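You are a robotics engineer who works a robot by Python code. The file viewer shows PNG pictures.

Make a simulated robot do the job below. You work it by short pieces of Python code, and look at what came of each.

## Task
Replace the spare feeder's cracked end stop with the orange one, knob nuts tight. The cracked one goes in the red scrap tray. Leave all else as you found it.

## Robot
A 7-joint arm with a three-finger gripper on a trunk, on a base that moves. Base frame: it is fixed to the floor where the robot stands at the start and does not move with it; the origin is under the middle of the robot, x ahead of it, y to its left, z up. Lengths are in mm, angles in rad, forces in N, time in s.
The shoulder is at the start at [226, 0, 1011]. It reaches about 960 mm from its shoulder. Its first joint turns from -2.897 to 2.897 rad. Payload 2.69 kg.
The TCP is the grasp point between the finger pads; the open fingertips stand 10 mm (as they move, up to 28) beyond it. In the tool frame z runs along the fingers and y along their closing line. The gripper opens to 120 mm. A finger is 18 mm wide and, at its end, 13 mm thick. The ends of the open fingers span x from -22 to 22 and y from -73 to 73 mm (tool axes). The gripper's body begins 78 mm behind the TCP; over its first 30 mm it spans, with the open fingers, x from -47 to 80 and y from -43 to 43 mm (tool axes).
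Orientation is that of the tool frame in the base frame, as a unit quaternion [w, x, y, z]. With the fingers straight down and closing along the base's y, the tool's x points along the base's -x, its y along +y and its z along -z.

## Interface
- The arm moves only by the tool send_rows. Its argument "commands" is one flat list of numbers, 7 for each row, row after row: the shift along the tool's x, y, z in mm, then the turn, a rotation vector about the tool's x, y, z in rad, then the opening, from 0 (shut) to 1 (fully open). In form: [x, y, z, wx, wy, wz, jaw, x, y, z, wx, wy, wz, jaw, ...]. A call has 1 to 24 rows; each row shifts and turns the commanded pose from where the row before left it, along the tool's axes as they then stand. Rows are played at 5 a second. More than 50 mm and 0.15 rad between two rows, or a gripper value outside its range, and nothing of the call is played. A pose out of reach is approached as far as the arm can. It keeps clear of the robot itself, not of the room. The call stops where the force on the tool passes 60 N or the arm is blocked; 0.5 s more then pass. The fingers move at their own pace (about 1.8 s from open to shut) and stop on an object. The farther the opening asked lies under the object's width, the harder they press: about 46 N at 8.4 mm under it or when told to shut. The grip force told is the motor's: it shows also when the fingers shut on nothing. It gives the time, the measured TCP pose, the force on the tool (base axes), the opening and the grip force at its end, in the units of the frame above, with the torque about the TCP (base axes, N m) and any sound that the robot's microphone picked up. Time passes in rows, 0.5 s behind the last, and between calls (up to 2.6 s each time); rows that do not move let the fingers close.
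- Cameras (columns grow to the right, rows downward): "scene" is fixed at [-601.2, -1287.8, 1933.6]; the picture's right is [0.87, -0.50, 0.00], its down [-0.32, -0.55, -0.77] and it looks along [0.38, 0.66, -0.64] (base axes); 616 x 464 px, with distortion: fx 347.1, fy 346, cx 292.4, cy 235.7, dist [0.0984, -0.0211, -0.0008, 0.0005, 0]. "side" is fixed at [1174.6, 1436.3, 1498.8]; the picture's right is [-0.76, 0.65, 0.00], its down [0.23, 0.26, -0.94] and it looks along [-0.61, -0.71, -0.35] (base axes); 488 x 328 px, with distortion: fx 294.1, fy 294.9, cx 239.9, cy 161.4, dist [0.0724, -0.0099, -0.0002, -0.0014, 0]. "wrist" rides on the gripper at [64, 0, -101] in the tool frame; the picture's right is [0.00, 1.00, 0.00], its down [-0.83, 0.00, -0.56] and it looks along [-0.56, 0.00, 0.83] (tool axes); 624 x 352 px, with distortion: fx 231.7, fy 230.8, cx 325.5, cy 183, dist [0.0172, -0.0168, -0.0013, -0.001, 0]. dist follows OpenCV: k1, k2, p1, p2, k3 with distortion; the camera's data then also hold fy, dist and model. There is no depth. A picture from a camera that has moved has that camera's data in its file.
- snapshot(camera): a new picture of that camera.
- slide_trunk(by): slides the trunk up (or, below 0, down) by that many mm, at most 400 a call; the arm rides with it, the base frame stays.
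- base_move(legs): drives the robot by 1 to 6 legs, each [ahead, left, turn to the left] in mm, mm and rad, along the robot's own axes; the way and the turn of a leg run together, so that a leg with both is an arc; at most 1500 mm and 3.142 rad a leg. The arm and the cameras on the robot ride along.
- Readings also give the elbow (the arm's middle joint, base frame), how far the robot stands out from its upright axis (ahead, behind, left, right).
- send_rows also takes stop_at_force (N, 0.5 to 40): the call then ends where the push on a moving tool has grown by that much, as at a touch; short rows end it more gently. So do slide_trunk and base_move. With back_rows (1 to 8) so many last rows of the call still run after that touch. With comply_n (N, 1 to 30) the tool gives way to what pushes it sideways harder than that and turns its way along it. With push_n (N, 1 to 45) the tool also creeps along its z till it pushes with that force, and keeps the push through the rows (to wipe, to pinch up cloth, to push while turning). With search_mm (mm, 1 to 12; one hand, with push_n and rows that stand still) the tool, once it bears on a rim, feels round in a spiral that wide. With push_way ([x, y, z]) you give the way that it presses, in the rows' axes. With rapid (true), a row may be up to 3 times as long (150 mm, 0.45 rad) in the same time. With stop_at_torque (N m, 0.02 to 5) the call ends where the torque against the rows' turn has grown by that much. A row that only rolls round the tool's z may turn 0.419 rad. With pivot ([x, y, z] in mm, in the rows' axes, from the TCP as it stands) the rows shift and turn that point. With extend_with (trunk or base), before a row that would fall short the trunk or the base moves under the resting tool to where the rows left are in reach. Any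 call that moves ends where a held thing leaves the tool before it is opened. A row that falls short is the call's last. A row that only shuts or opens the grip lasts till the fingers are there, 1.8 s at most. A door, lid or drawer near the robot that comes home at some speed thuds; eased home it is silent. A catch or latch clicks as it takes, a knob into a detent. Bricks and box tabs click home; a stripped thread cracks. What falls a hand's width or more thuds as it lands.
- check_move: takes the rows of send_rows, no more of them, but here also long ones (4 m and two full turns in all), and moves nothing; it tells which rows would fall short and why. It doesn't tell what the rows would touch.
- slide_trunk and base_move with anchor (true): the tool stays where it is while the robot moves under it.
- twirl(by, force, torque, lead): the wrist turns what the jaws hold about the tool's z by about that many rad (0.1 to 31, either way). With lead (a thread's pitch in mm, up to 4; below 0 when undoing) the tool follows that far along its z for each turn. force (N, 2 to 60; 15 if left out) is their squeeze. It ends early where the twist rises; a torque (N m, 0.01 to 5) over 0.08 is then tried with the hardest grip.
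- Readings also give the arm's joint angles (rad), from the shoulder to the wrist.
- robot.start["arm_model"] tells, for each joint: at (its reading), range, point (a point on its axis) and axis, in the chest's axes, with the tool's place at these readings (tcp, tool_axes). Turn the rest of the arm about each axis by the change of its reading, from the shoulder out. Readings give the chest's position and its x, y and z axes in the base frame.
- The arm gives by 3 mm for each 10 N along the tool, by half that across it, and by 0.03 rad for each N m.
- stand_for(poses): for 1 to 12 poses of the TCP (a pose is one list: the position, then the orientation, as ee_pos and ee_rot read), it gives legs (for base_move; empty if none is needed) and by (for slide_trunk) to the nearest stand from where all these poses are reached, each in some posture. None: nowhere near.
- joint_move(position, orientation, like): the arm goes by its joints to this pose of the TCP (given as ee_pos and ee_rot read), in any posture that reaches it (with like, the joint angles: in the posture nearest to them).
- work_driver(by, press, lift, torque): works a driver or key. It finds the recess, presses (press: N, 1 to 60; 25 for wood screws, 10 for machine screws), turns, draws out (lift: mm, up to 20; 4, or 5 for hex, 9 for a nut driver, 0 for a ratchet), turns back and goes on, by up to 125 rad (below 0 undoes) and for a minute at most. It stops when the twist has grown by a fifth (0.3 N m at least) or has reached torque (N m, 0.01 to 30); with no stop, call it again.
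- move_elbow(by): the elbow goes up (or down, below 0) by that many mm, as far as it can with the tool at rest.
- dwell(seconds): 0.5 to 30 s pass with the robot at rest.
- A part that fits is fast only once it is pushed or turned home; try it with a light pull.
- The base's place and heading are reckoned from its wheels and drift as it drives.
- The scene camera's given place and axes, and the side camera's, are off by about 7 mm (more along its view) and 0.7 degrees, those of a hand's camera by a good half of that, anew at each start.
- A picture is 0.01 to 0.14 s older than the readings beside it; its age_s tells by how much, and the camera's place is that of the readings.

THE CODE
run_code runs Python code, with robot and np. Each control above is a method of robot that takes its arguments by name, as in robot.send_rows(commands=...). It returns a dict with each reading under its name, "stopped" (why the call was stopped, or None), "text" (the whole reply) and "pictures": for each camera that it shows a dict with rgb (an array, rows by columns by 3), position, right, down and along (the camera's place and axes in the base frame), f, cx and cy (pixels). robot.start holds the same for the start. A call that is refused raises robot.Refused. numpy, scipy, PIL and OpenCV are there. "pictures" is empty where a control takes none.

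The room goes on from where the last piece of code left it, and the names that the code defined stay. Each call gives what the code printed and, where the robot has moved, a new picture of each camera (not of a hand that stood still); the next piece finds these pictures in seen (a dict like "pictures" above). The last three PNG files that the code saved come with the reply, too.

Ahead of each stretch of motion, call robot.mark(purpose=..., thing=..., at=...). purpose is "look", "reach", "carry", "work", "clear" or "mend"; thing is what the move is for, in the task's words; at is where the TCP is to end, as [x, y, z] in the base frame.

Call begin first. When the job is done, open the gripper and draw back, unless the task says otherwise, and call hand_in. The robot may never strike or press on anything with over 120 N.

Request:
begin()

```text
The code runs in /workdir/runs/start0.
time_s: 0.0
ee_pos: [393.9, -265.3, 1060.5]
ee_rot: [0.001, 0.001, 1.0, 0.001]
force: [0.2, -0.9, 0.4]
ft_torque: [-0.04, -0.04, 0.01]
width: 120.0
finger_force: 0.1
joint angles: [-0.175, 1.943, 0.92, 2.079, 0.897, 1.894, 0.997]
elbow: [551.6, 28.0, 1161.1]
trunk travel left (down, up): [-588.0, 25.0]
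robot x, y, heading: [-0.2, -1.9, 0.003]
stands out: [631.0, 306.0, 306.0, 348.0]
chest position: [125.4, 0.9, 1011.0]
chest axes: [[1.0, 0.0, 0.0], [0.0, 1.0, 0.0], [0.0, 0.0, 1.0]]
at 0 s; pictures: scene, wrist, side
```

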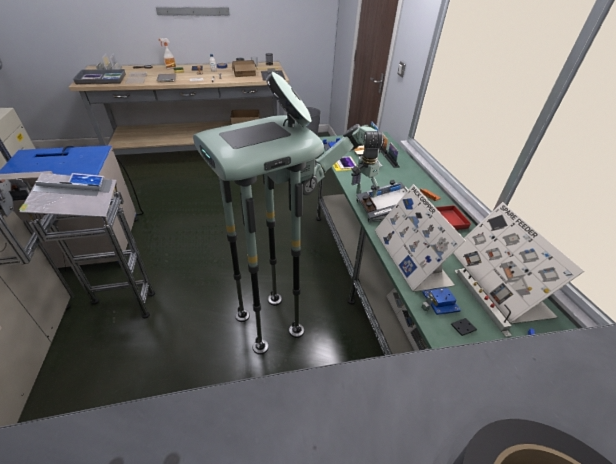

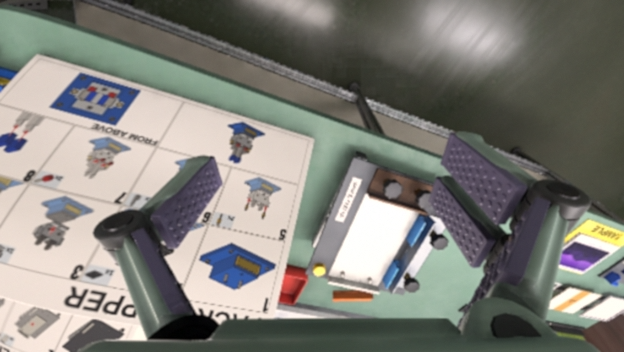

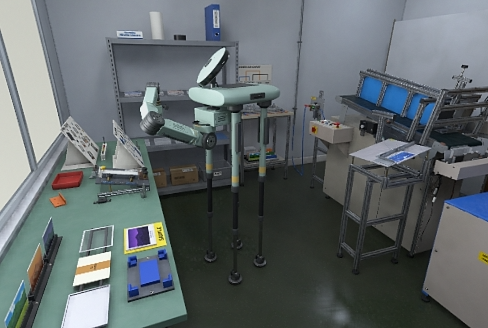

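```python
from PIL import Image
import numpy as np
print({k:v for k,v in robot.start.items() if k not in ('pictures','text')})
P=robot.start['pictures']
for k,p in P.items():
    print(k,{a:b for a,b in p.items() if a!='rgb'})
def crop(p,box,s,name):
    im=Image.fromarray(p['rgb']).crop(box); im=im.resize((int(im.width*s),int(im.height*s)),Image.BICUBIC); im.save(name)
crop(P['scene'],(310,110,600,360),4,'a.png')
crop(P['wrist'],(270,120,500,340),5,'b.png')
crop(P['side'],(0,100,200,328),5,'c.png')
```

```text
{'stopped': None, 'time_s': 0.0, 'ee_pos': [393.9, -265.3, 1060.5], 'ee_rot': [0.001, 0.001, 1.0, 0.001], 'force': [0.2, -0.9, 0.4], 'ft_torque': [-0.04, -0.04, 0.01], 'width': 120.0, 'finger_force': 0.1, 'joint angles': [-0.175, 1.943, 0.92, 2.079, 0.897, 1.894, 0.997], 'elbow': [551.6, 28.0, 1161.1], 'trunk travel left (down, up)': [-588.0, 25.0], 'robot x, y, heading': [-0.2, -1.9, 0.003], 'stands out': [631.0, 306.0, 306.0, 348.0], 'chest position': [125.4, 0.9, 1011.0], 'chest axes': [[1.0, 0.0, 0.0], [0.0, 1.0, 0.0], [0.0, 0.0, 1.0]], 'arm_model': {'at': [-0.17401, 1.94238, 0.91926, 2.07904, 0.89658, 1.89298, 0.99623], 'range': [[-2.86234, 2.86234], [-1.15192, 2.16421], [-2.56563, 2.56563], [0.03491, 2.56563], [-2.86234, 2.86234], [-2.00713, 2.00713], [-3.00197, 3.00197]], 'point': [[100.0, 0.0, 100.0], [100.0, 0.0, 0.0], [199.1, 17.4, 39.2], [427.6, 29.1, 150.6], [395.1, -71.7, 208.0], [268.8, -266.6, 285.6], [268.8, -266.6, 215.6]], 'axis': [[0.0, 0.0, -1.0], [0.1731, -0.9849, 0.0], [0.9177, 0.1613, 0.363], [0.3892, -0.5474, -0.7409], [-0.5158, -0.7959, 0.3171], [0.8392, -0.5438, 0.0], [-0.0002, -0.0003, -1.0]], 'slides': [False, False, False, False, False, False, False], 'tcp': [268.8, -266.6, 50.3], 'tool_axes': [[-1.0, 0.0005, 0.0002], [0.0005, 1.0, -0.0003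], [-0.0002, -0.0003, -1.0]]}}
scene {'position': array([ -601.2, -1287.8,  1933.6]), 'right': array([ 0.8652, -0.5015,  0.    ]), 'down': array([-0.3214, -0.5545, -0.7676]), 'along': array([ 0.3849,  0.6641, -0.6409]), 'f': 347.1, 'cx': 292.4, 'cy': 235.7, 'fy': 346.0, 'dist': array([ 0.0984, -0.0211, -0.0008,  0.0005,  0.    ]), 'model': 'radial', 'age_s': 0.13}
wrist {'position': array([ 330.4, -267. , 1161.3]), 'right': array([-0.0052,  1.    , -0.001 ]), 'down': array([0.8316, 0.0049, 0.5553]), 'along': array([ 0.5553,  0.002 , -0.8317]), 'f': 231.7, 'cx': 325.5, 'cy': 183.0, 'fy': 230.8, 'dist': array([ 0.0172, -0.0168, -0.0013, -0.001 ,  0.    ]), 'model': 'radial', 'age_s': 0.121}
side {'position': array([1174.6, 1436.3, 1498.8]), 'right': array([-0.7561,  0.6545,  0.    ]), 'down': array([ 0.227 ,  0.2623, -0.9379]), 'along': array([-0.6138, -0.7091, -0.3469]), 'f': 294.1, 'cx': 239.9, 'cy': 161.4, 'fy': 294.9, 'dist': array([ 0.0724, -0.0099, -0.0002, -0.0014,  0.    ]), 'model': 'radial', 'age_s': 0.115}
at 0 s; pictures: a.png, b.png, c.png
```

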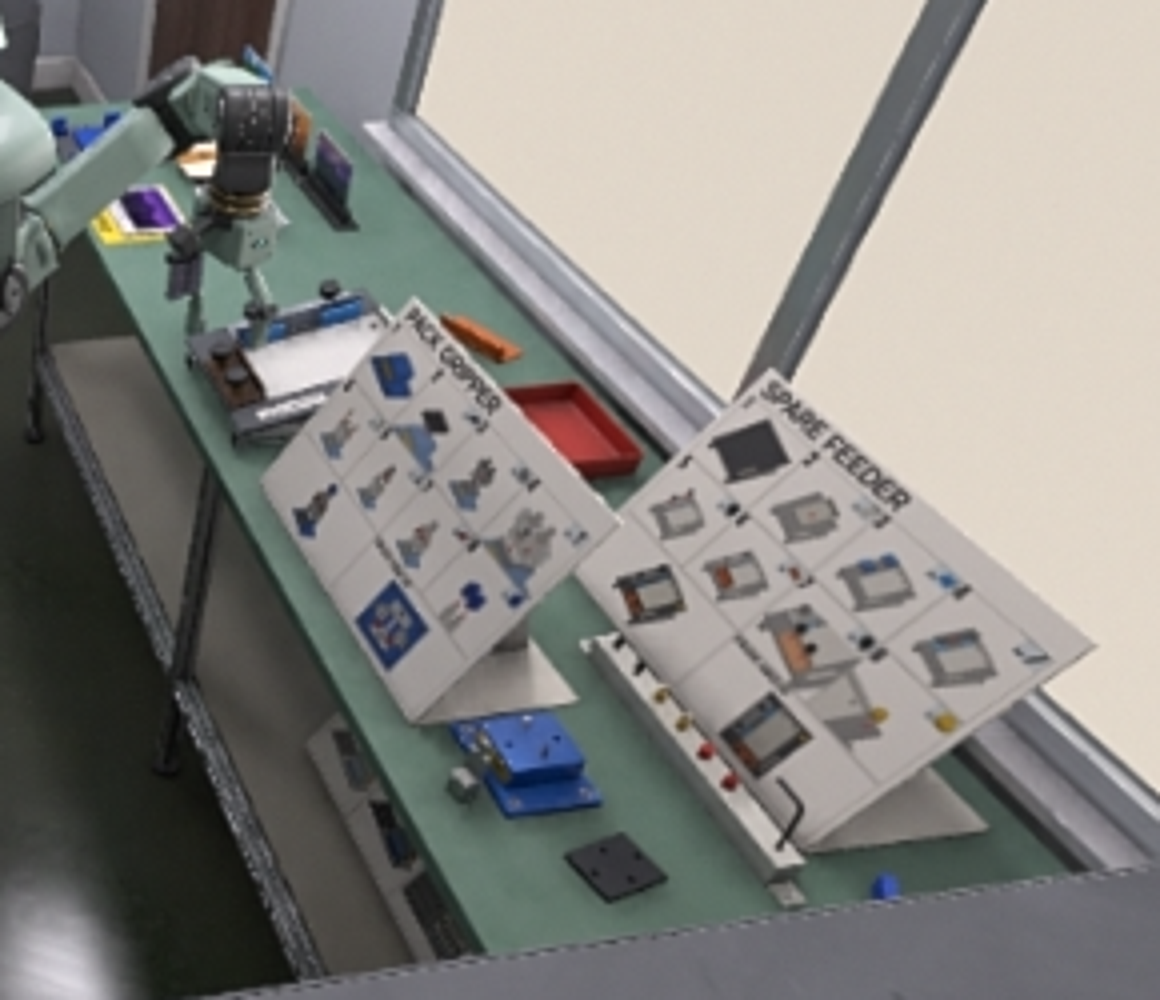

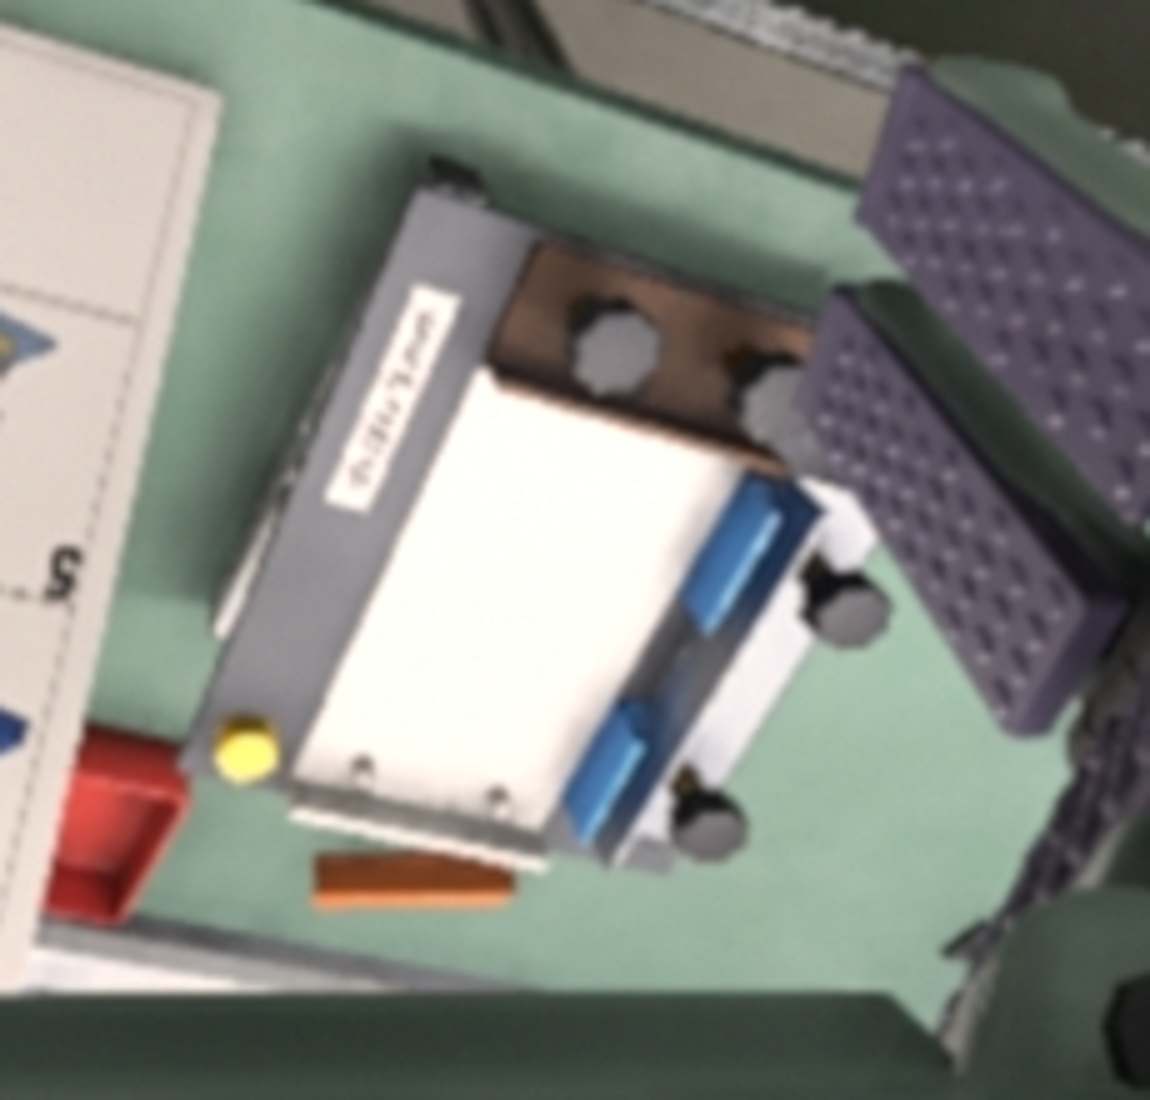

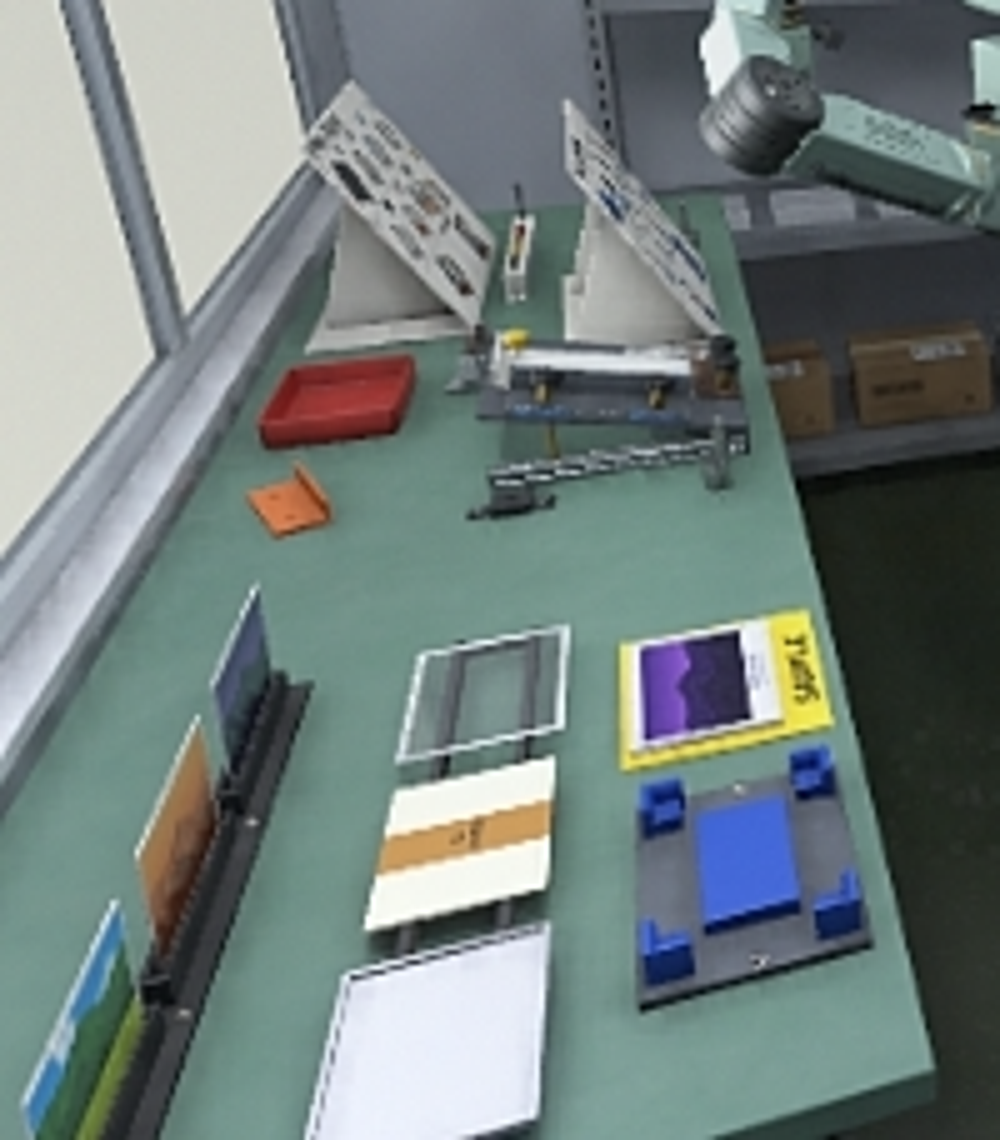

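```python
import cv2
def snap(cam,n=1):
    ims=[]
    for i in range(n):
        r=robot.snapshot(camera=cam); p=r['pictures'][cam]; ims.append(p['rgb'].astype(float))
    p=dict(p); p['rgb']=np.clip(np.mean(ims,0),0,255).astype(np.uint8); return p
S0=snap('scene',6); D0=snap('side',6); W0=snap('wrist',3)
def crop(p,box,s,name,gamma=1.0,grid=False):
    a=p['rgb']
    if gamma!=1: a=(255*(a/255.)**gamma).astype(np.uint8)
    im=Image.fromarray(a).crop(box); im=im.resize((int(im.width*s),int(im.height*s)),Image.LANCZOS); im.save(name)
crop(S0,(345,165,475,240),10,'a.png',0.8)
crop(S0,(440,190,600,340),8,'b.png')
crop(D0,(40,155,160,215),11,'c.png',0.8)
```

```text
at 0 s; pictures: a.png, b.png, c.png
```

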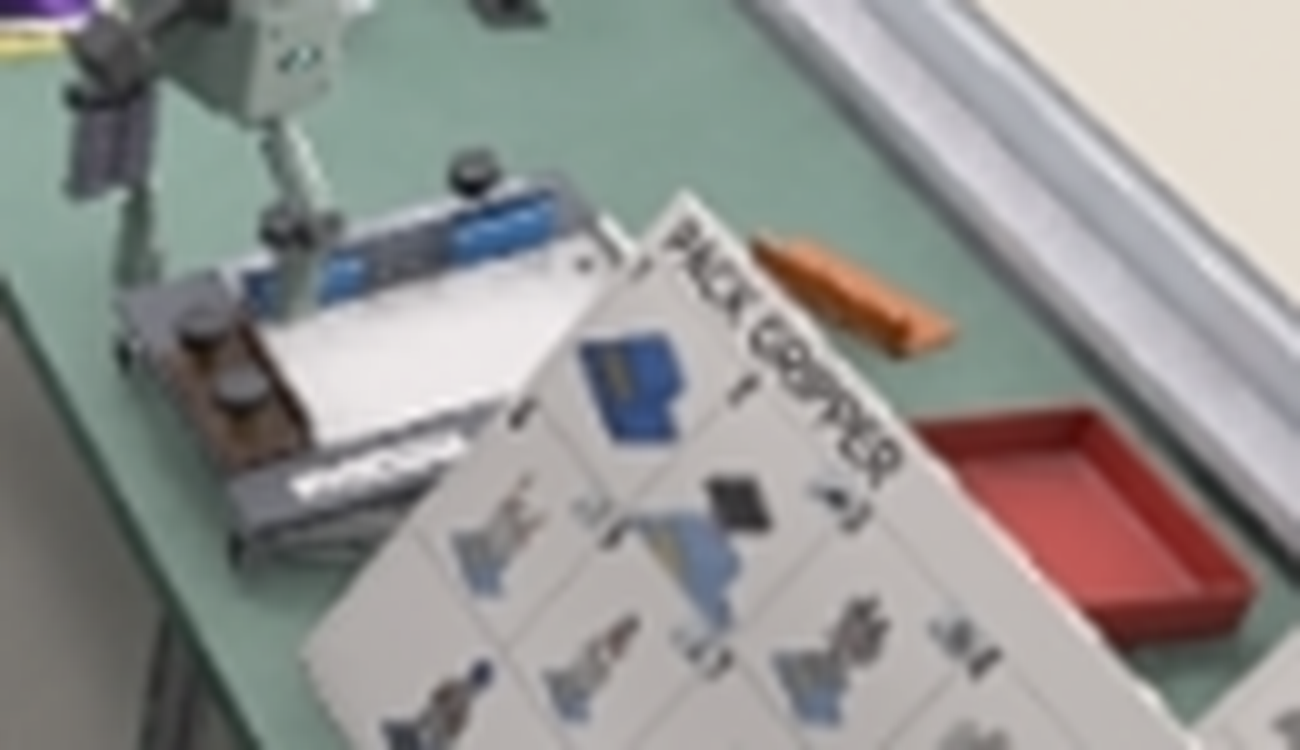

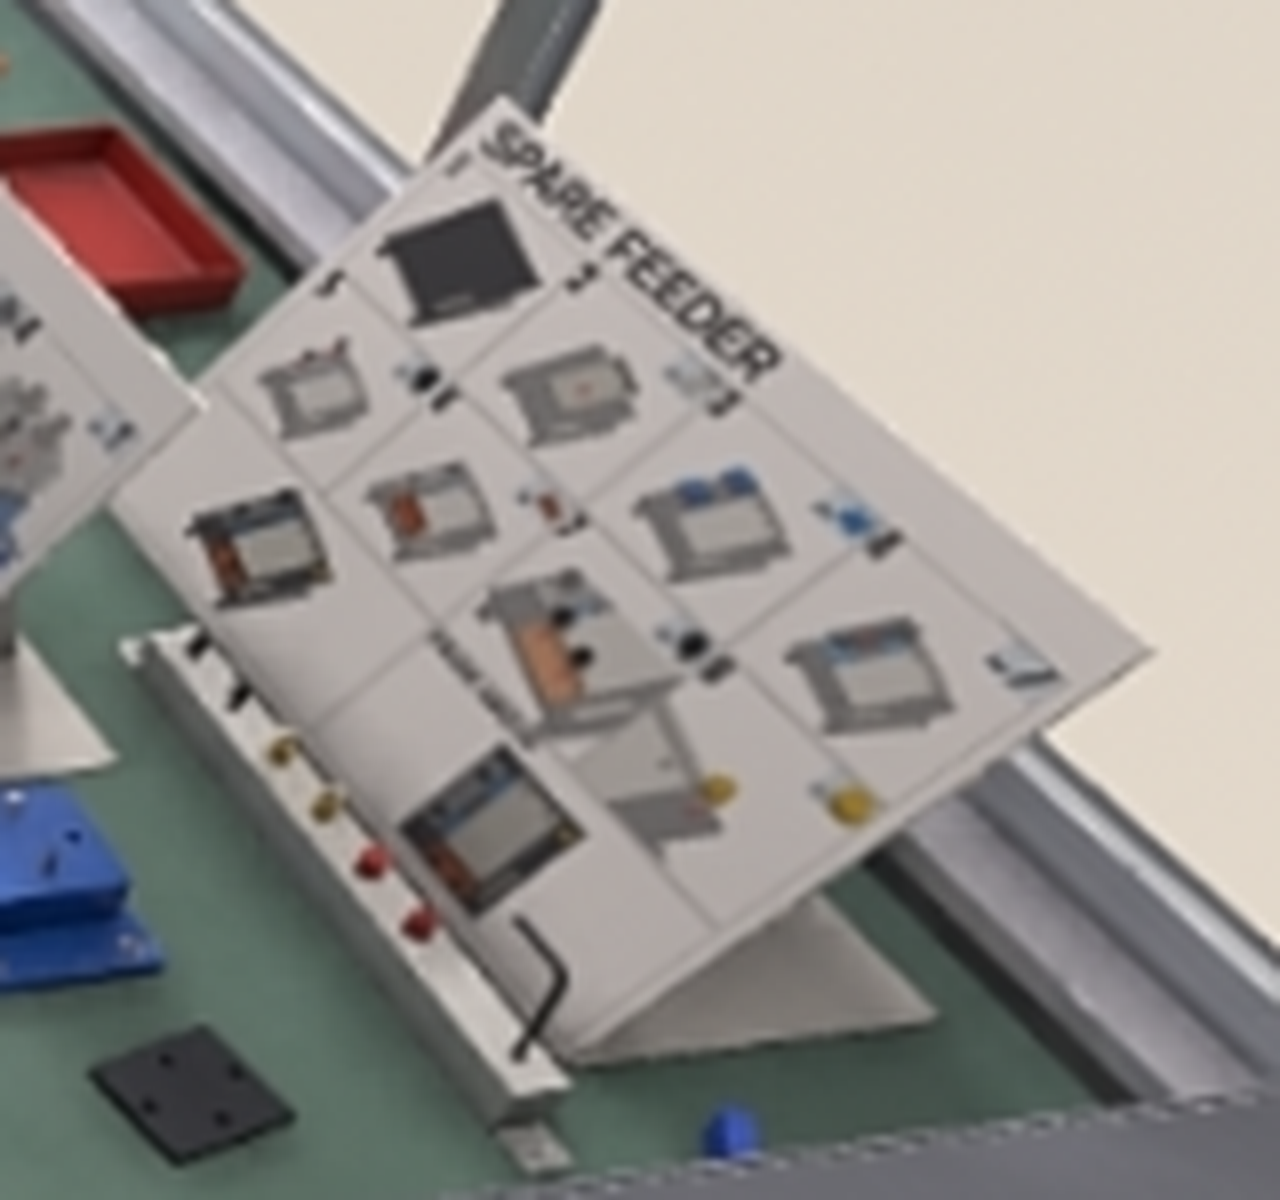

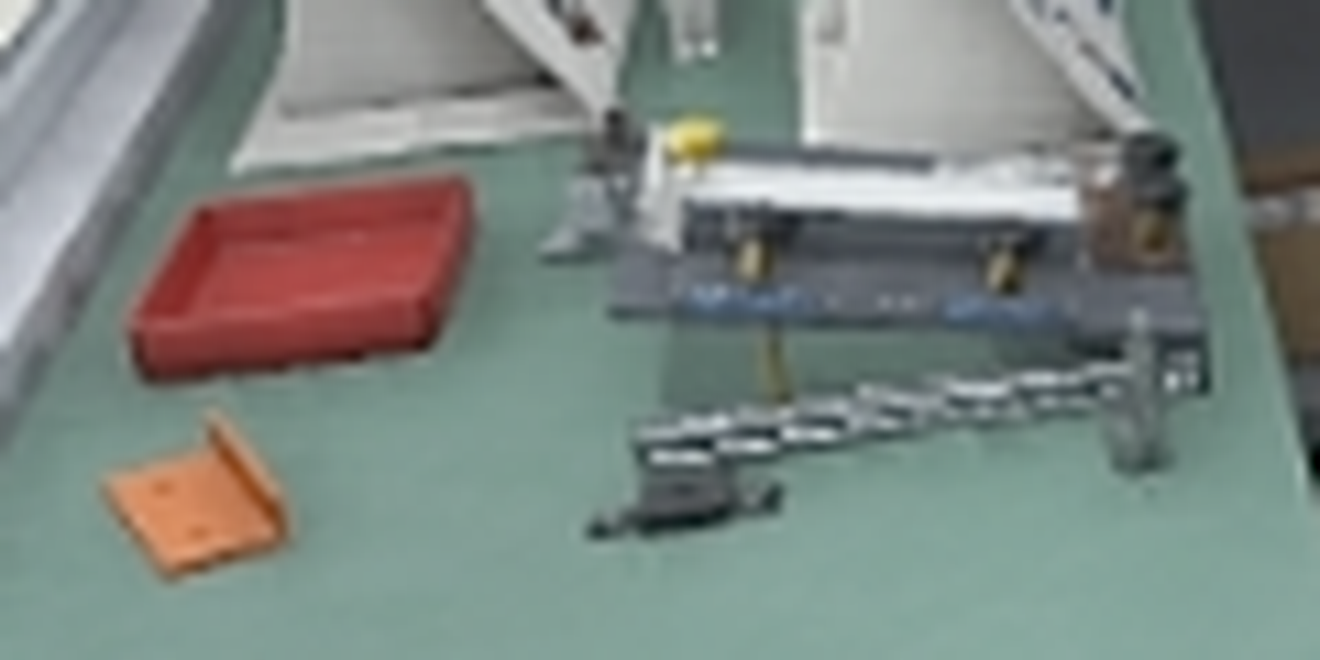

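```python
from scipy.spatial.transform import Rotation as Rot
from scipy.optimize import least_squares
def Kmat(p): return np.array([[p['f'],0,p['cx']],[0,p['fy'],p['cy']],[0,0,1.]])
def Rcam(p):
    M=np.array([p['right'],p['down'],p['along']]).T
    U,s,V=np.linalg.svd(M); return U@V
def ray(p,uv):
    n=cv2.undistortPoints(np.array([[uv]],float),Kmat(p),np.array(p['dist'],float))[0,0]
    d=Rcam(p)@np.array([n[0],n[1],1]); return np.array(p['position'],float),d/np.linalg.norm(d)
def proj(p,X):
    X=np.atleast_2d(np.array(X,float)); c=(X-p['position'])@Rcam(p)
    uv,_=cv2.projectPoints(c,np.zeros(3),np.zeros(3),Kmat(p),np.array(p['dist'],float)); return uv[:,0,:].squeeze()
def tri(obs):
    A=np.zeros((3,3));b=np.zeros(3)
    for p,uv in obs:
        o,d=ray(p,uv); M=np.eye(3)-np.outer(d,d); A+=M;b+=M@o
    X=np.linalg.solve(A,b)
    r=least_squares(lambda X:np.concatenate([proj(p,X)-uv for p,uv in obs]),X)
    return r.x.round(1),r.fun.round(1)
def onz(p,uv,z):
    o,d=ray(p,uv); return o+d*(z-o[2])/d[2]
def onpl(p,uv,P0,n):
    o,d=ray(p,uv); return o+d*((np.array(P0)-o)@n)/(d@n)
s_=lambda x,y:(345+x/10-.5,165+y/10-.5)
d_=lambda x,y:(40+x/11-.5,155+y/11-.5)
w_=lambda x,y:(270+x/5-.5,120+y/5-.5)
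print('knobA(-y)',tri([(S0,s_(240,388)),(W0,w_(617,352)),(D0,d_(1150,145))]))
print('knobB(+y)',tri([(S0,s_(205,322)),(W0,w_(785,410)),(D0,d_(1155,178))]))
print('knob side far',tri([(S0,s_(475,168)),(W0,w_(710,828)),(D0,d_(755,215))]))
print('yellow',tri([(W0,w_(246,755)),(D0,d_(695,133))]))
print('deck corner near -y',tri([(S0,s_(235,525)),(W0,w_(415,195))]))
print('deck corner far +y',tri([(S0,s_(560,175)),(W0,w_(670,868)),(D0,d_(612,312))]))
print('deck corner near +y',tri([(S0,s_(118,297)),(D0,d_(1205,328))]))
print('orange top -y',tri([(S0,s_(905,322)),(W0,w_(315,905)),(D0,d_(212,412))]))
print('orange top +y',tri([(S0,s_(755,240)),(W0,w_(512,905)),(D0,d_(285,505))]))
print('orange far -y',tri([(S0,s_(957,335)),(D0,d_(103,485))]))
print('tray far +y',tri([(S0,s_(1090,405)),(D0,d_(130,328)),(W0,w_(120,922))]))
print('tray far -y',tri([(S0,s_(1255,580)),(D0,d_(200,203))]))
print('tray near +y',tri([(W0,w_(190,790)),(D0,d_(435,300))]))
```

```text
knobA(-y) (array([ 540.2, -159.4,  864.2]), array([ 2.5,  0.5,  0.6, -0.6, -0.4, -0.7]))
knobB(+y) (array([ 561.5, -102.4,  866.5]), array([ 2.3,  0.5,  0.6, -0.5, -0.2, -0.4]))
knob side far (array([748.9, -95.9, 895.6]), array([1.7, 1.6, 0.5, 0.4, 1.2, 0.3]))
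yellow (array([ 725.9, -278.5,  879. ]), array([-0.,  0.,  0.,  0.]))
deck corner near -y (array([ 496.3, -223.8,  841. ]), array([ 3.8, -1.1,  0.6, -1.1]))
deck corner far +y (array([819.7, -90.8, 869.6]), array([1.1, 1.1, 0.4, 0.3, 0.6, 0.1]))
deck corner near +y (array([582.9,   4.2, 821.1]), array([ 0.9, -0.2,  0.8,  0.2]))
orange top -y (array([ 956. , -242.3,  809.9]), array([ 1.8,  0.9,  0.8,  0. ,  0.7, -0.3]))
orange top +y (array([ 954.8, -132.9,  808. ]), array([ 1.9,  0.6,  1.1, -0.8, -0.3, -1.1]))
orange far -y (array([1005.2, -233.8,  788.3]), array([ 0.6, -0.4,  0.5,  0.4]))
tray far +y (array([ 966.7, -351.3,  815.1]), array([0.7, 0.7, 0.8, 0.3, 0.3, 0.5]))
tray far -y (array([ 909.3, -497.8,  819.8]), array([ 0.3, -0.2,  0.3,  0.3]))
tray near +y (array([ 849.5, -309.5,  811.1]), array([ 0., -0., -0., -0.]))
at 0 s; pictures: none, as the robot has not moved
```

```python
s4=lambda x,y:(310+x/4-.5,110+y/4-.5)
d5=lambda x,y:(x/5-.5,100+y/5-.5)
print('board top +y',tri([(S0,s4(413,297)),(D0,d5(566,160))]))
print('board top -y',tri([(S0,s4(622,520)),(D0,d5(567,100))]))
print('board bottom +y',tri([(S0,s4(262,482)),(W0,w_(222,95)),(D0,d5(722,335))]))
print('board bottom -y',tri([(S0,s4(412,722)),(W0,(37,55))]))
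def q2R(q): return Rot.from_quat([q[1],q[2],q[3],q[0]]).as_matrix()
def R2q(R):
    q=Rot.from_matrix(R).as_quat(); return [q[3],q[0],q[1],q[2]]
last=robot.start
def pose(r=None):
    r=r or last; return np.array(r['ee_pos'],float),q2R(r['ee_rot'])
def mkrows(wps,start=None,jaw0=None,step=45,rstep=0.13):
    """wps: list of (pos,R,jaw_mm[,step]) -> rows"""
    p,R=start if start is not None else pose()
    j=jaw0 if jaw0 is not None else JAW
    rows=[]
    for w in wps:
        p1,R1,j1=np.array(w[0],float),w[1],w[2]; st=w[3] if len(w)>3 else step
        rv=Rot.from_matrix(R.T@R1).as_rotvec()
        n=int(max(1,np.ceil(np.linalg.norm(p1-p)/st),np.ceil(np.linalg.norm(rv)/rstep)))
        Rc=R
        for i in range(n):
            d=Rc.T@((p1-p)/n)
            jj=j+(j1-j)*(i+1)/n if (j>0 and j1>0) else j1
            rows+=list(d)+list(rv/n)+[float(np.clip(jj/120,0,1))]
            Rc=Rc@Rot.from_rotvec(rv/n).as_matrix()
        p,R,j=p1,R1,j1
    return [float(x) for x in rows]
JAW=120
def show(r):
    print({k:r.get(k) for k in ['stopped','time_s','ee_pos','ee_rot','force','ft_torque','width','finger_force','joint angles','elbow']})
def go(wps,**kw):
    global last,JAW
    mk={k:kw.pop(k) for k in ['start','step','rstep'] if k in kw}
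    rows=mkrows(wps,**mk)
    r=robot.send_rows(commands=rows,**kw); last=r; JAW=wps[-1][2]; print(r['text']); return r
def axes(yaw,tilt):
    y,t=np.radians([yaw,tilt])
    u=np.array([np.cos(y)*np.cos(t),np.sin(y)*np.cos(t),np.sin(t)]); v=np.array([-np.sin(y),np.cos(y),0]); return u,v,np.cross(u,v)
u,v,n=axes(-21,10)
Rf=np.array([-u,v,-n]).T
A=np.array([540,-159,864.]);B=np.array([561.5,-102.4,866.5])
print(robot.check_move(commands=mkrows([(A+n*80+v*15,Rf,120),(A,Rf,50)]))['text'])
```

```text
board top +y (array([ 622.2, -326.9, 1053.3]), array([ 1. , -0.6,  1.2,  0.7]))
board top -y (array([ 493.4, -721.9, 1046.3]), array([-0.2,  0.1, -0.4, -0.3]))
board bottom +y (array([ 480.1, -285.9,  805.4]), array([ 1.2, -1.5, -0.2, -0.2,  1.4,  1.3]))
board bottom -y (array([ 358.4, -676.9,  792.8]), array([ 2.3, -1.1,  0.3, -0.8]))
every row is in reach
at 0 s; pictures: scene, wrist, side
```

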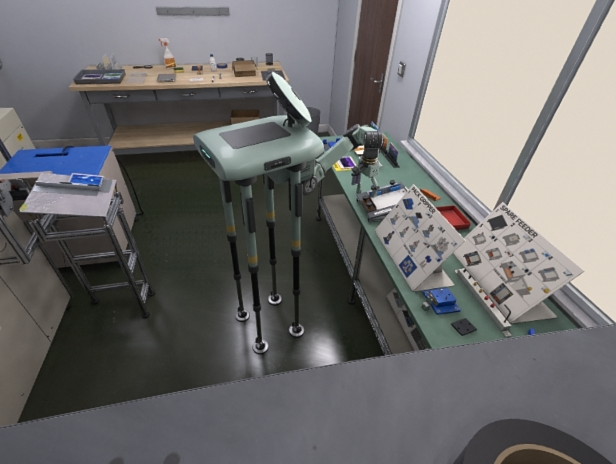

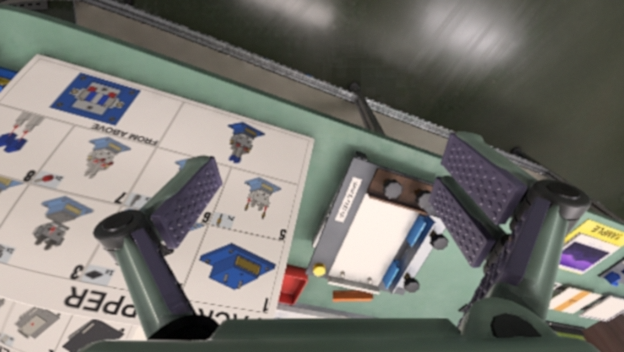

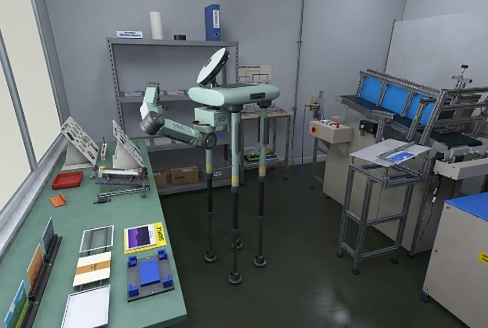

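```python
robot.mark(purpose='reach',thing='first knob nut',at=[float(x) for x in A+n*95])
r=go([(A+n*95,Rf,95)])
W1=snap('wrist',3); S1=snap('scene',3); D1=snap('side',3)
crop(W1,(0,0,624,352),2.4,'a.png',0.8)
crop(W1,(230,90,470,250),6,'b.png',0.7)
```

```text
time_s: 1.6
ee_pos: [526.8, -154.5, 957.7]
ee_rot: [0.086, 0.182, 0.979, -0.018]
force: [-0.5, -0.1, -0.3]
ft_torque: [0.0, -0.03, 0.01]
width: 95.2
finger_force: 0.0
joint angles: [-0.75, 1.791, 1.077, 2.344, 1.232, 1.702, 1.838]
elbow: [499.4, 213.8, 1104.6]
joints allow a turn about the tool's z of: [1.222, -4.887]
trunk travel left (down, up): [-588.0, 25.0]
robot x, y, heading: [-0.2, -1.9, 0.003]
stands out: [576.0, 306.0, 306.0, 306.0]
chest position: [127.2, -0.6, 1012.5]
chest axes: [[1.0, -0.0001, 0.0001], [0.0001, 1.0, 0.0001], [-0.0001, -0.0001, 1.0]]
at 2 s; pictures: scene, wrist, side, a.png, b.png
```

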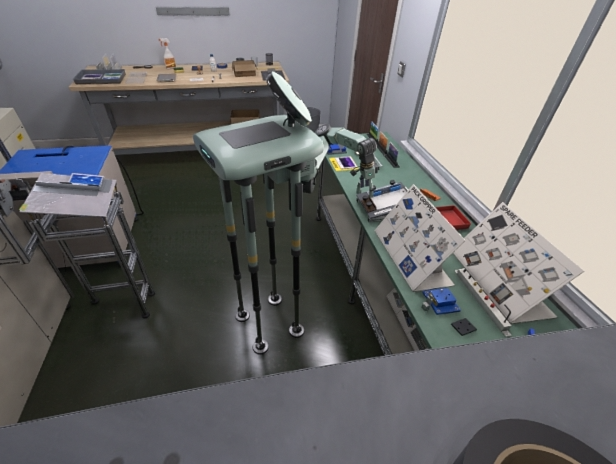

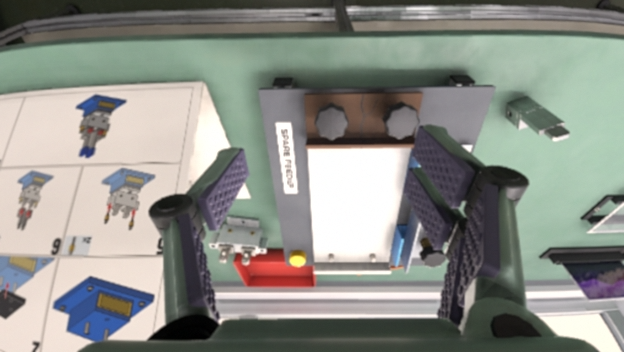

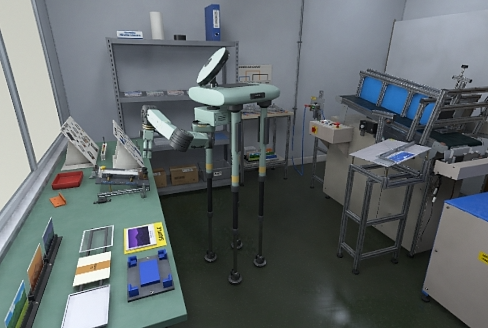

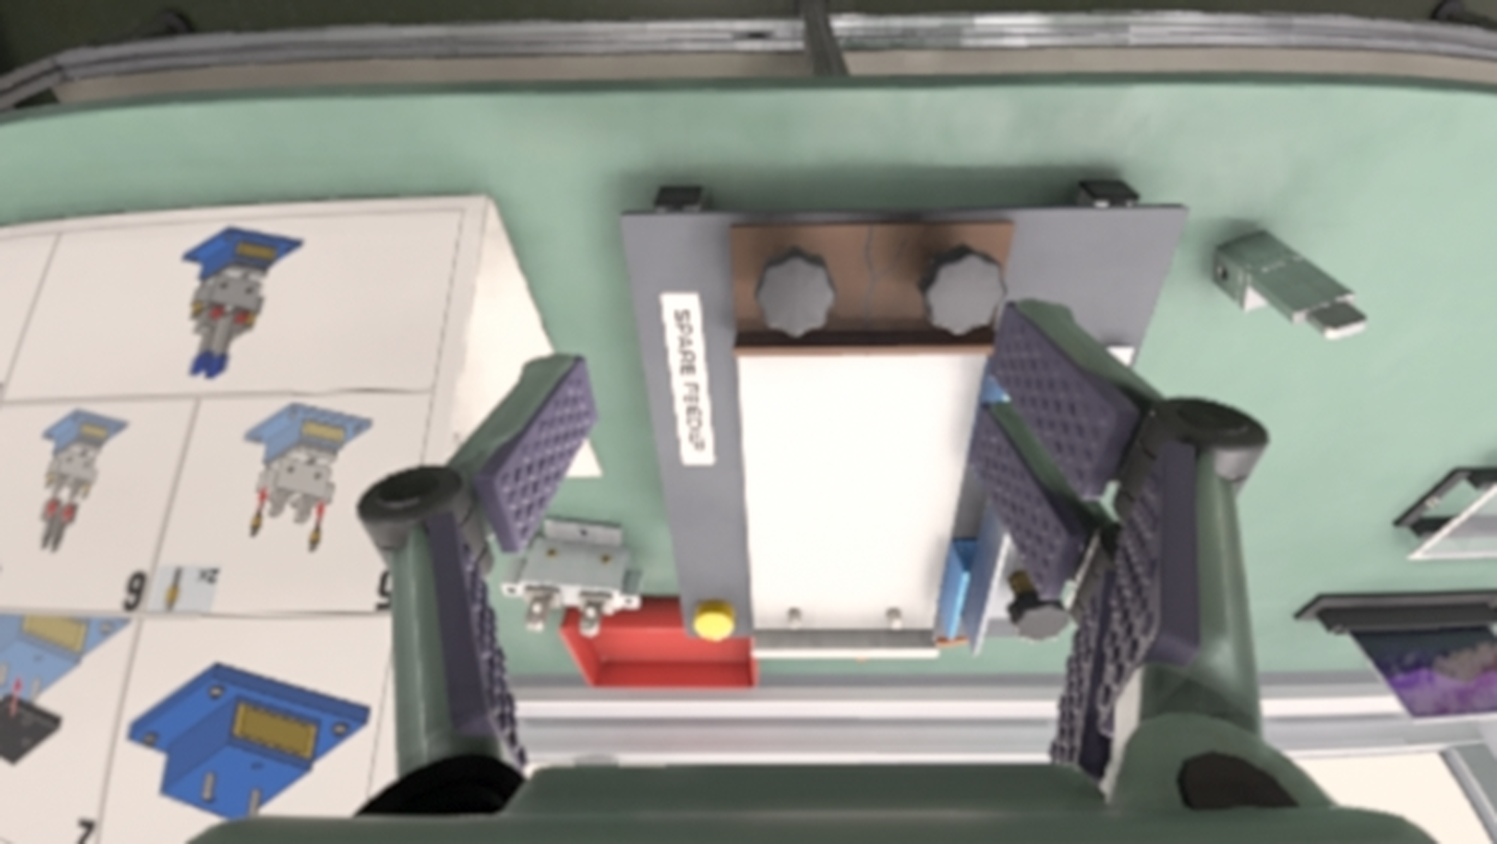

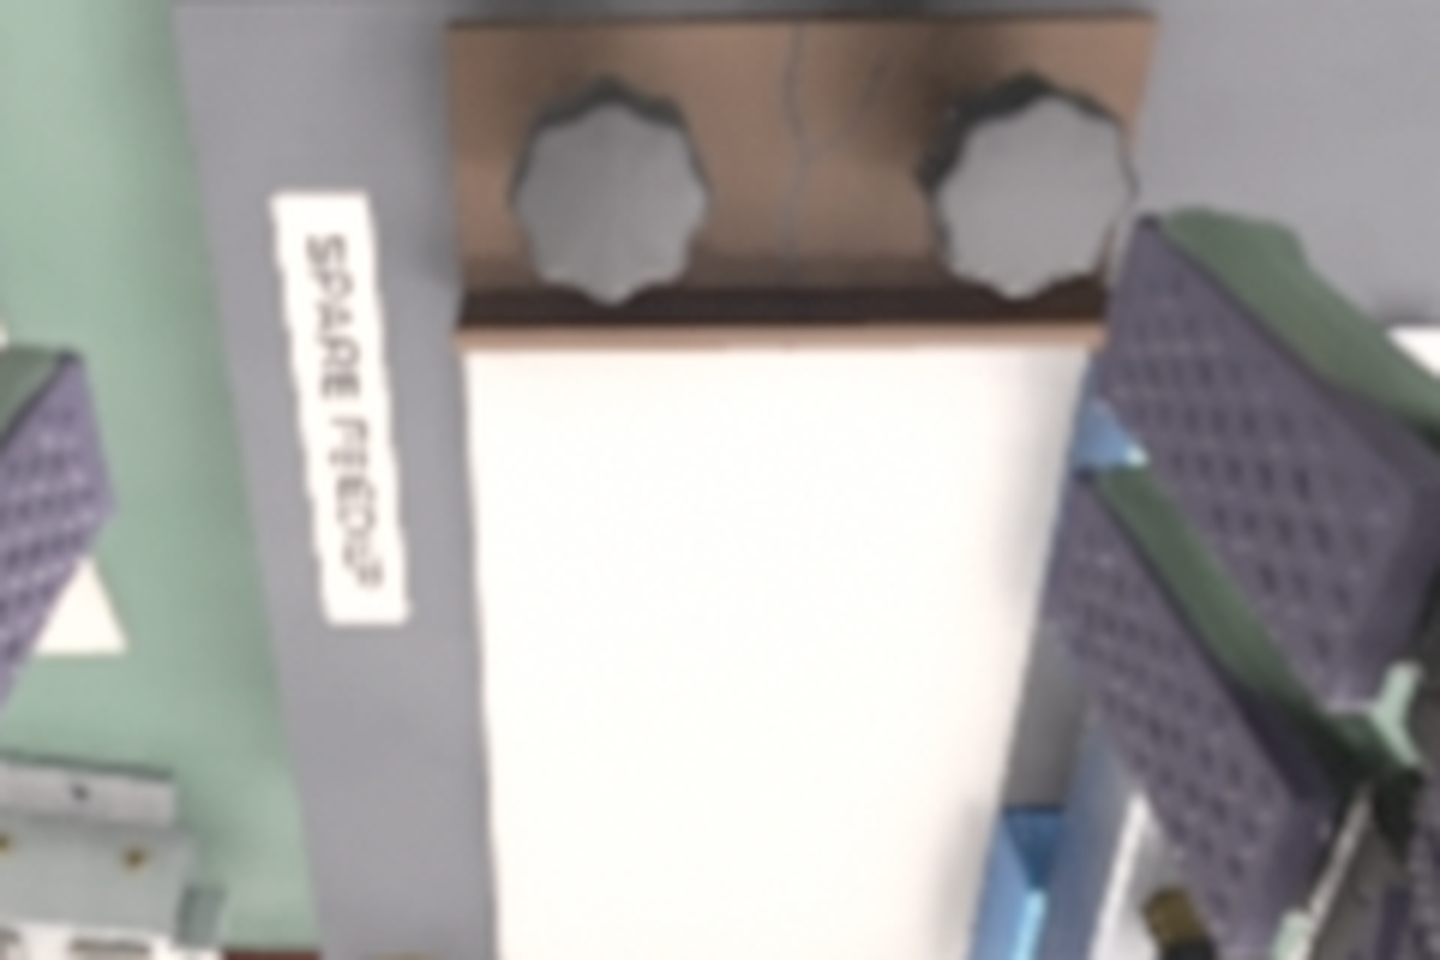

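```python
crop(W0,(340,145,440,225),14,'a.png',0.7)
crop(W1,(250,70,440,160),8,'b.png',0.7)
crop(W1,(270,220,460,290),8,'c.png',0.9)
```

```text
at 2 s; pictures: a.png, b.png, c.png
```

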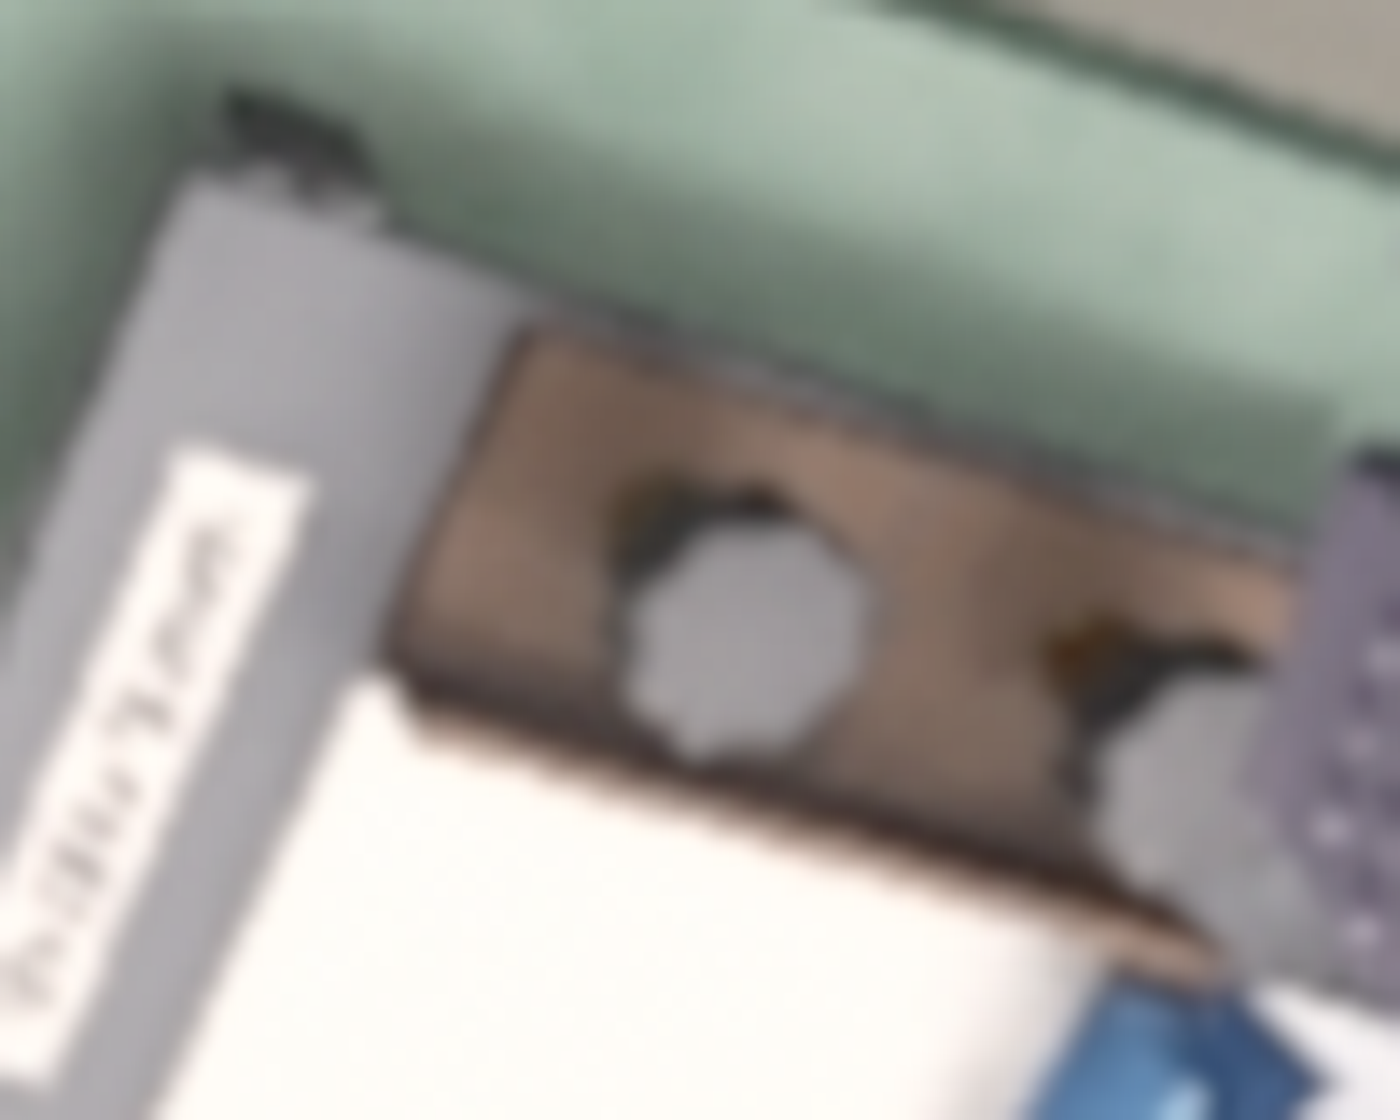

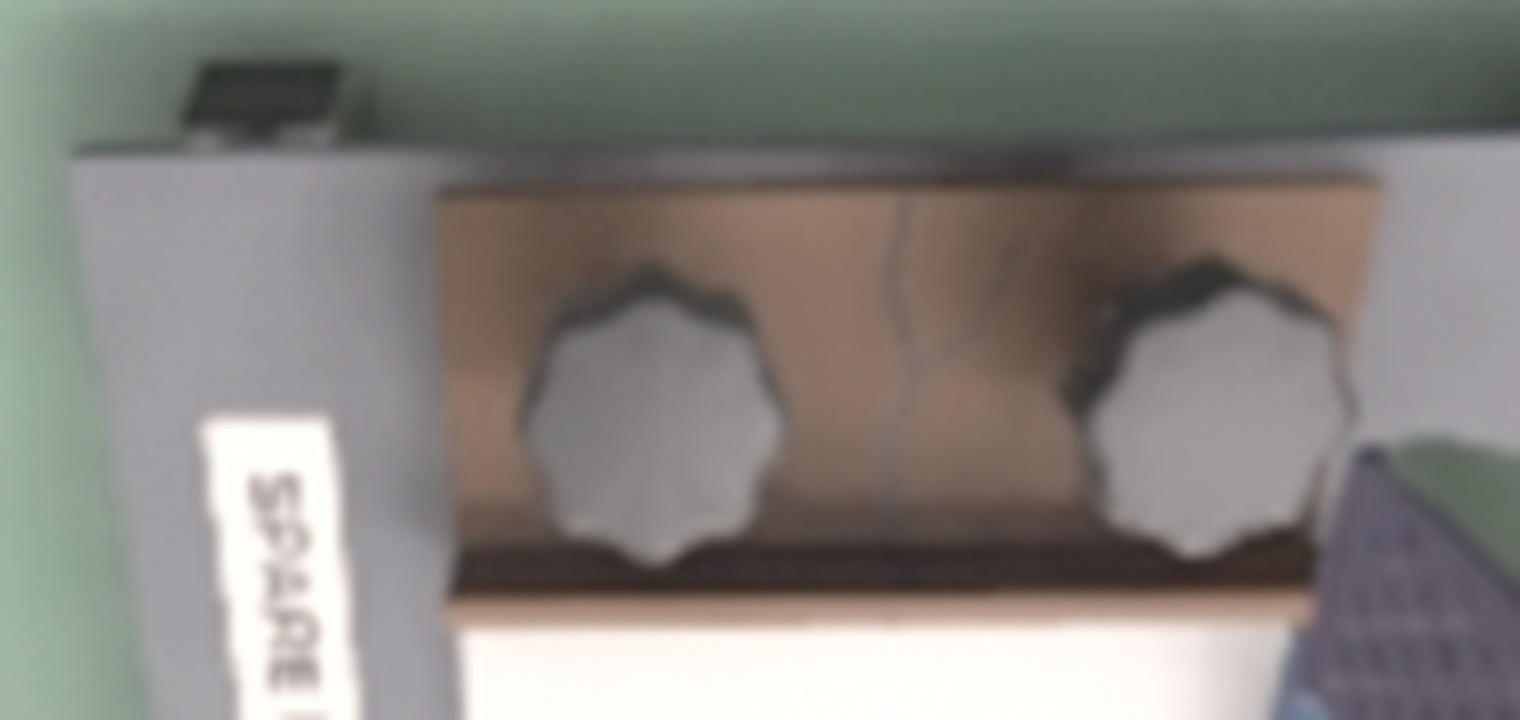

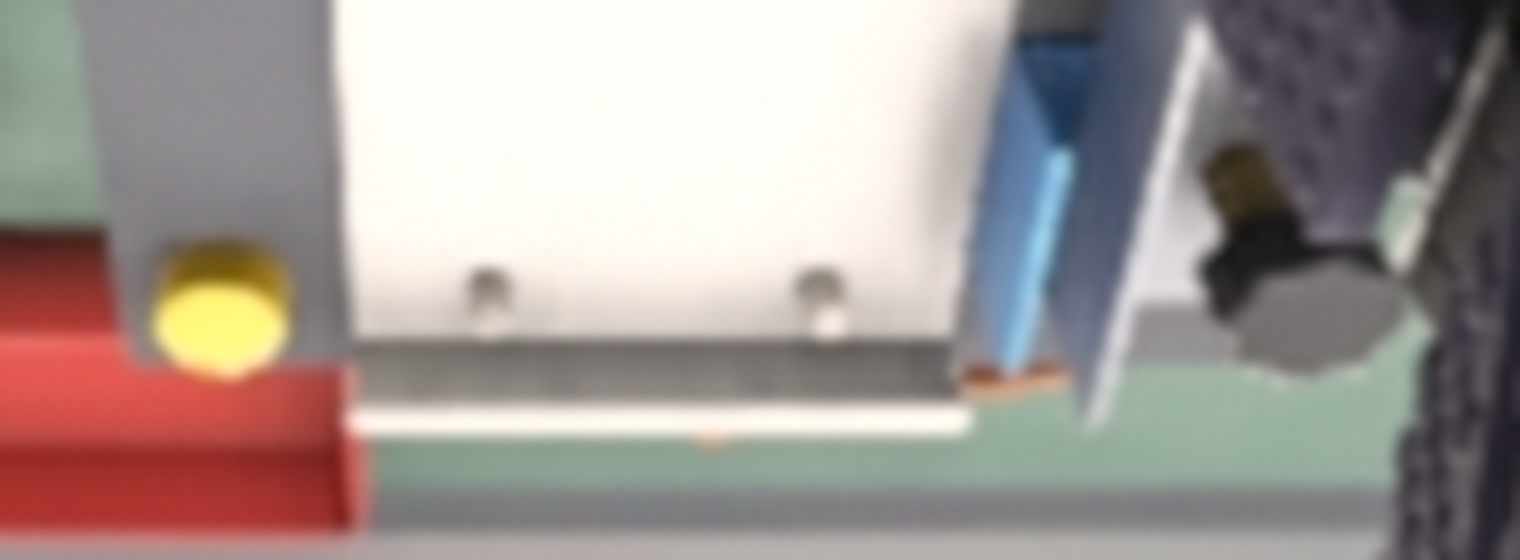

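```python
def cv(x0,y0,s): return lambda x,y:(x0+x/s-.5,y0+y/s-.5)
a0=cv(340,145,14); b1=cv(250,70,8); c1=cv(270,220,8); f1=cv(0,0,2.4)
F={
'knobA':[(W0,a0(745,638)),(W1,b1(655,430))],
'knobB':[(W0,a0(1222,800)),(W1,b1(1222,425))],
'deck0':[(W0,a0(185,175)),(W1,b1(72,157))],
'stopb0':[(W0,a0(528,335)),(W1,b1(438,198))],
'wall0':[(W0,a0(420,730)),(W1,b1(450,613))],
'wall1':[(W0,a0(1225,975)),(W1,b1(1313,605))],
'lab0':[(W0,a0(178,442)),(W1,b1(200,418))],
'lab1':[(W0,a0(318,480)),(W1,b1(330,416))],
'lab2':[(W0,w_(325,503)),(W1,f1(682,465))],
'lab3':[(W0,w_(365,514)),(W1,f1(714,464))],
'yellow':[(W0,w_(246,757)),(W1,c1(220,328))],
'sk':[(W0,w_(710,830)),(W1,c1(1315,320))],
'ew0':[(W0,w_(291,817)),(W1,c1(348,422))],
'ew1':[(W0,w_(548,866)),(W1,c1(972,417))],
'deckfar0':[(W0,w_(183,770)),(W1,c1(130,362))],
}
X={}
for k,o in F.items():
    x,e=tri(o); X[k]=x; print(k,x,e,(np.array([u,v,n])@(x-A)).round(1))
```

```text
knobA [ 551.1 -157.8  855.8] [-0.6  1.7 -0.  -1. ] [ 8.4  5.1 -9.8]
knobB [571.6 -98.2 858.6] [-0.4  1.2 -0.  -0.7] [ 6.7 68.1 -6.7]
deck0 [ 513.4 -221.3  811.4] [-0.6  1.4  0.1 -0.8] [-11.6 -67.7 -51.4]
stopb0 [ 531.7 -178.7  818.4] [-0.6  1.4  0.1 -0.8] [ -8.6 -21.4 -44.8]
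wall0 [ 569.7 -192.1  849. ] [-0.4  1.6 -0.1 -1. ] [ 36.4 -20.3 -21.6]
wall1 [598.2 -91.7 860.3] [-0.3  1.5 -0.1 -0.8] [29.1 83.7 -8.9]
lab0 [ 546.9 -220.6  820. ] [-0.5  1.6 -0.  -1. ] [ 20.4 -55.  -48.3]
lab1 [ 551.5 -203.2  822.4] [-0.6  1.9  0.  -1.2] [ 18.9 -37.1 -45.6]
lab2 [ 628.3 -249.3  843.9] [-0.1  1.3 -0.2 -0.9] [109.6 -52.7 -39.7]
lab3 [ 634.8 -234.   842.5] [-0.1  1.2 -0.2 -0.8] [109.9 -36.  -41.2]
yellow [ 733.8 -278.2  877.2] [ 0.2  1.3 -0.4 -0.9] [222.5 -41.8 -25.8]
sk [753.2 -94.4 898.7] [ 1.3  2.8 -1.1 -1.7] [179.2 136.7   3.6]
ew0 [ 753.6 -260.2  889.7] [ 0.2  1.  -0.3 -0.7] [236.6 -17.9 -15.6]
ew1 [ 789.6 -152.4  889.8] [ 0.6  1.6 -0.6 -1.1] [231.6  95.6 -14.6]
deckfar0 [ 747.  -304.1  873.4] [ 0.2  1.  -0.3 -0.7] [243.2 -61.3 -33.3]
at 2 s; pictures: none, as the robot has not moved
```

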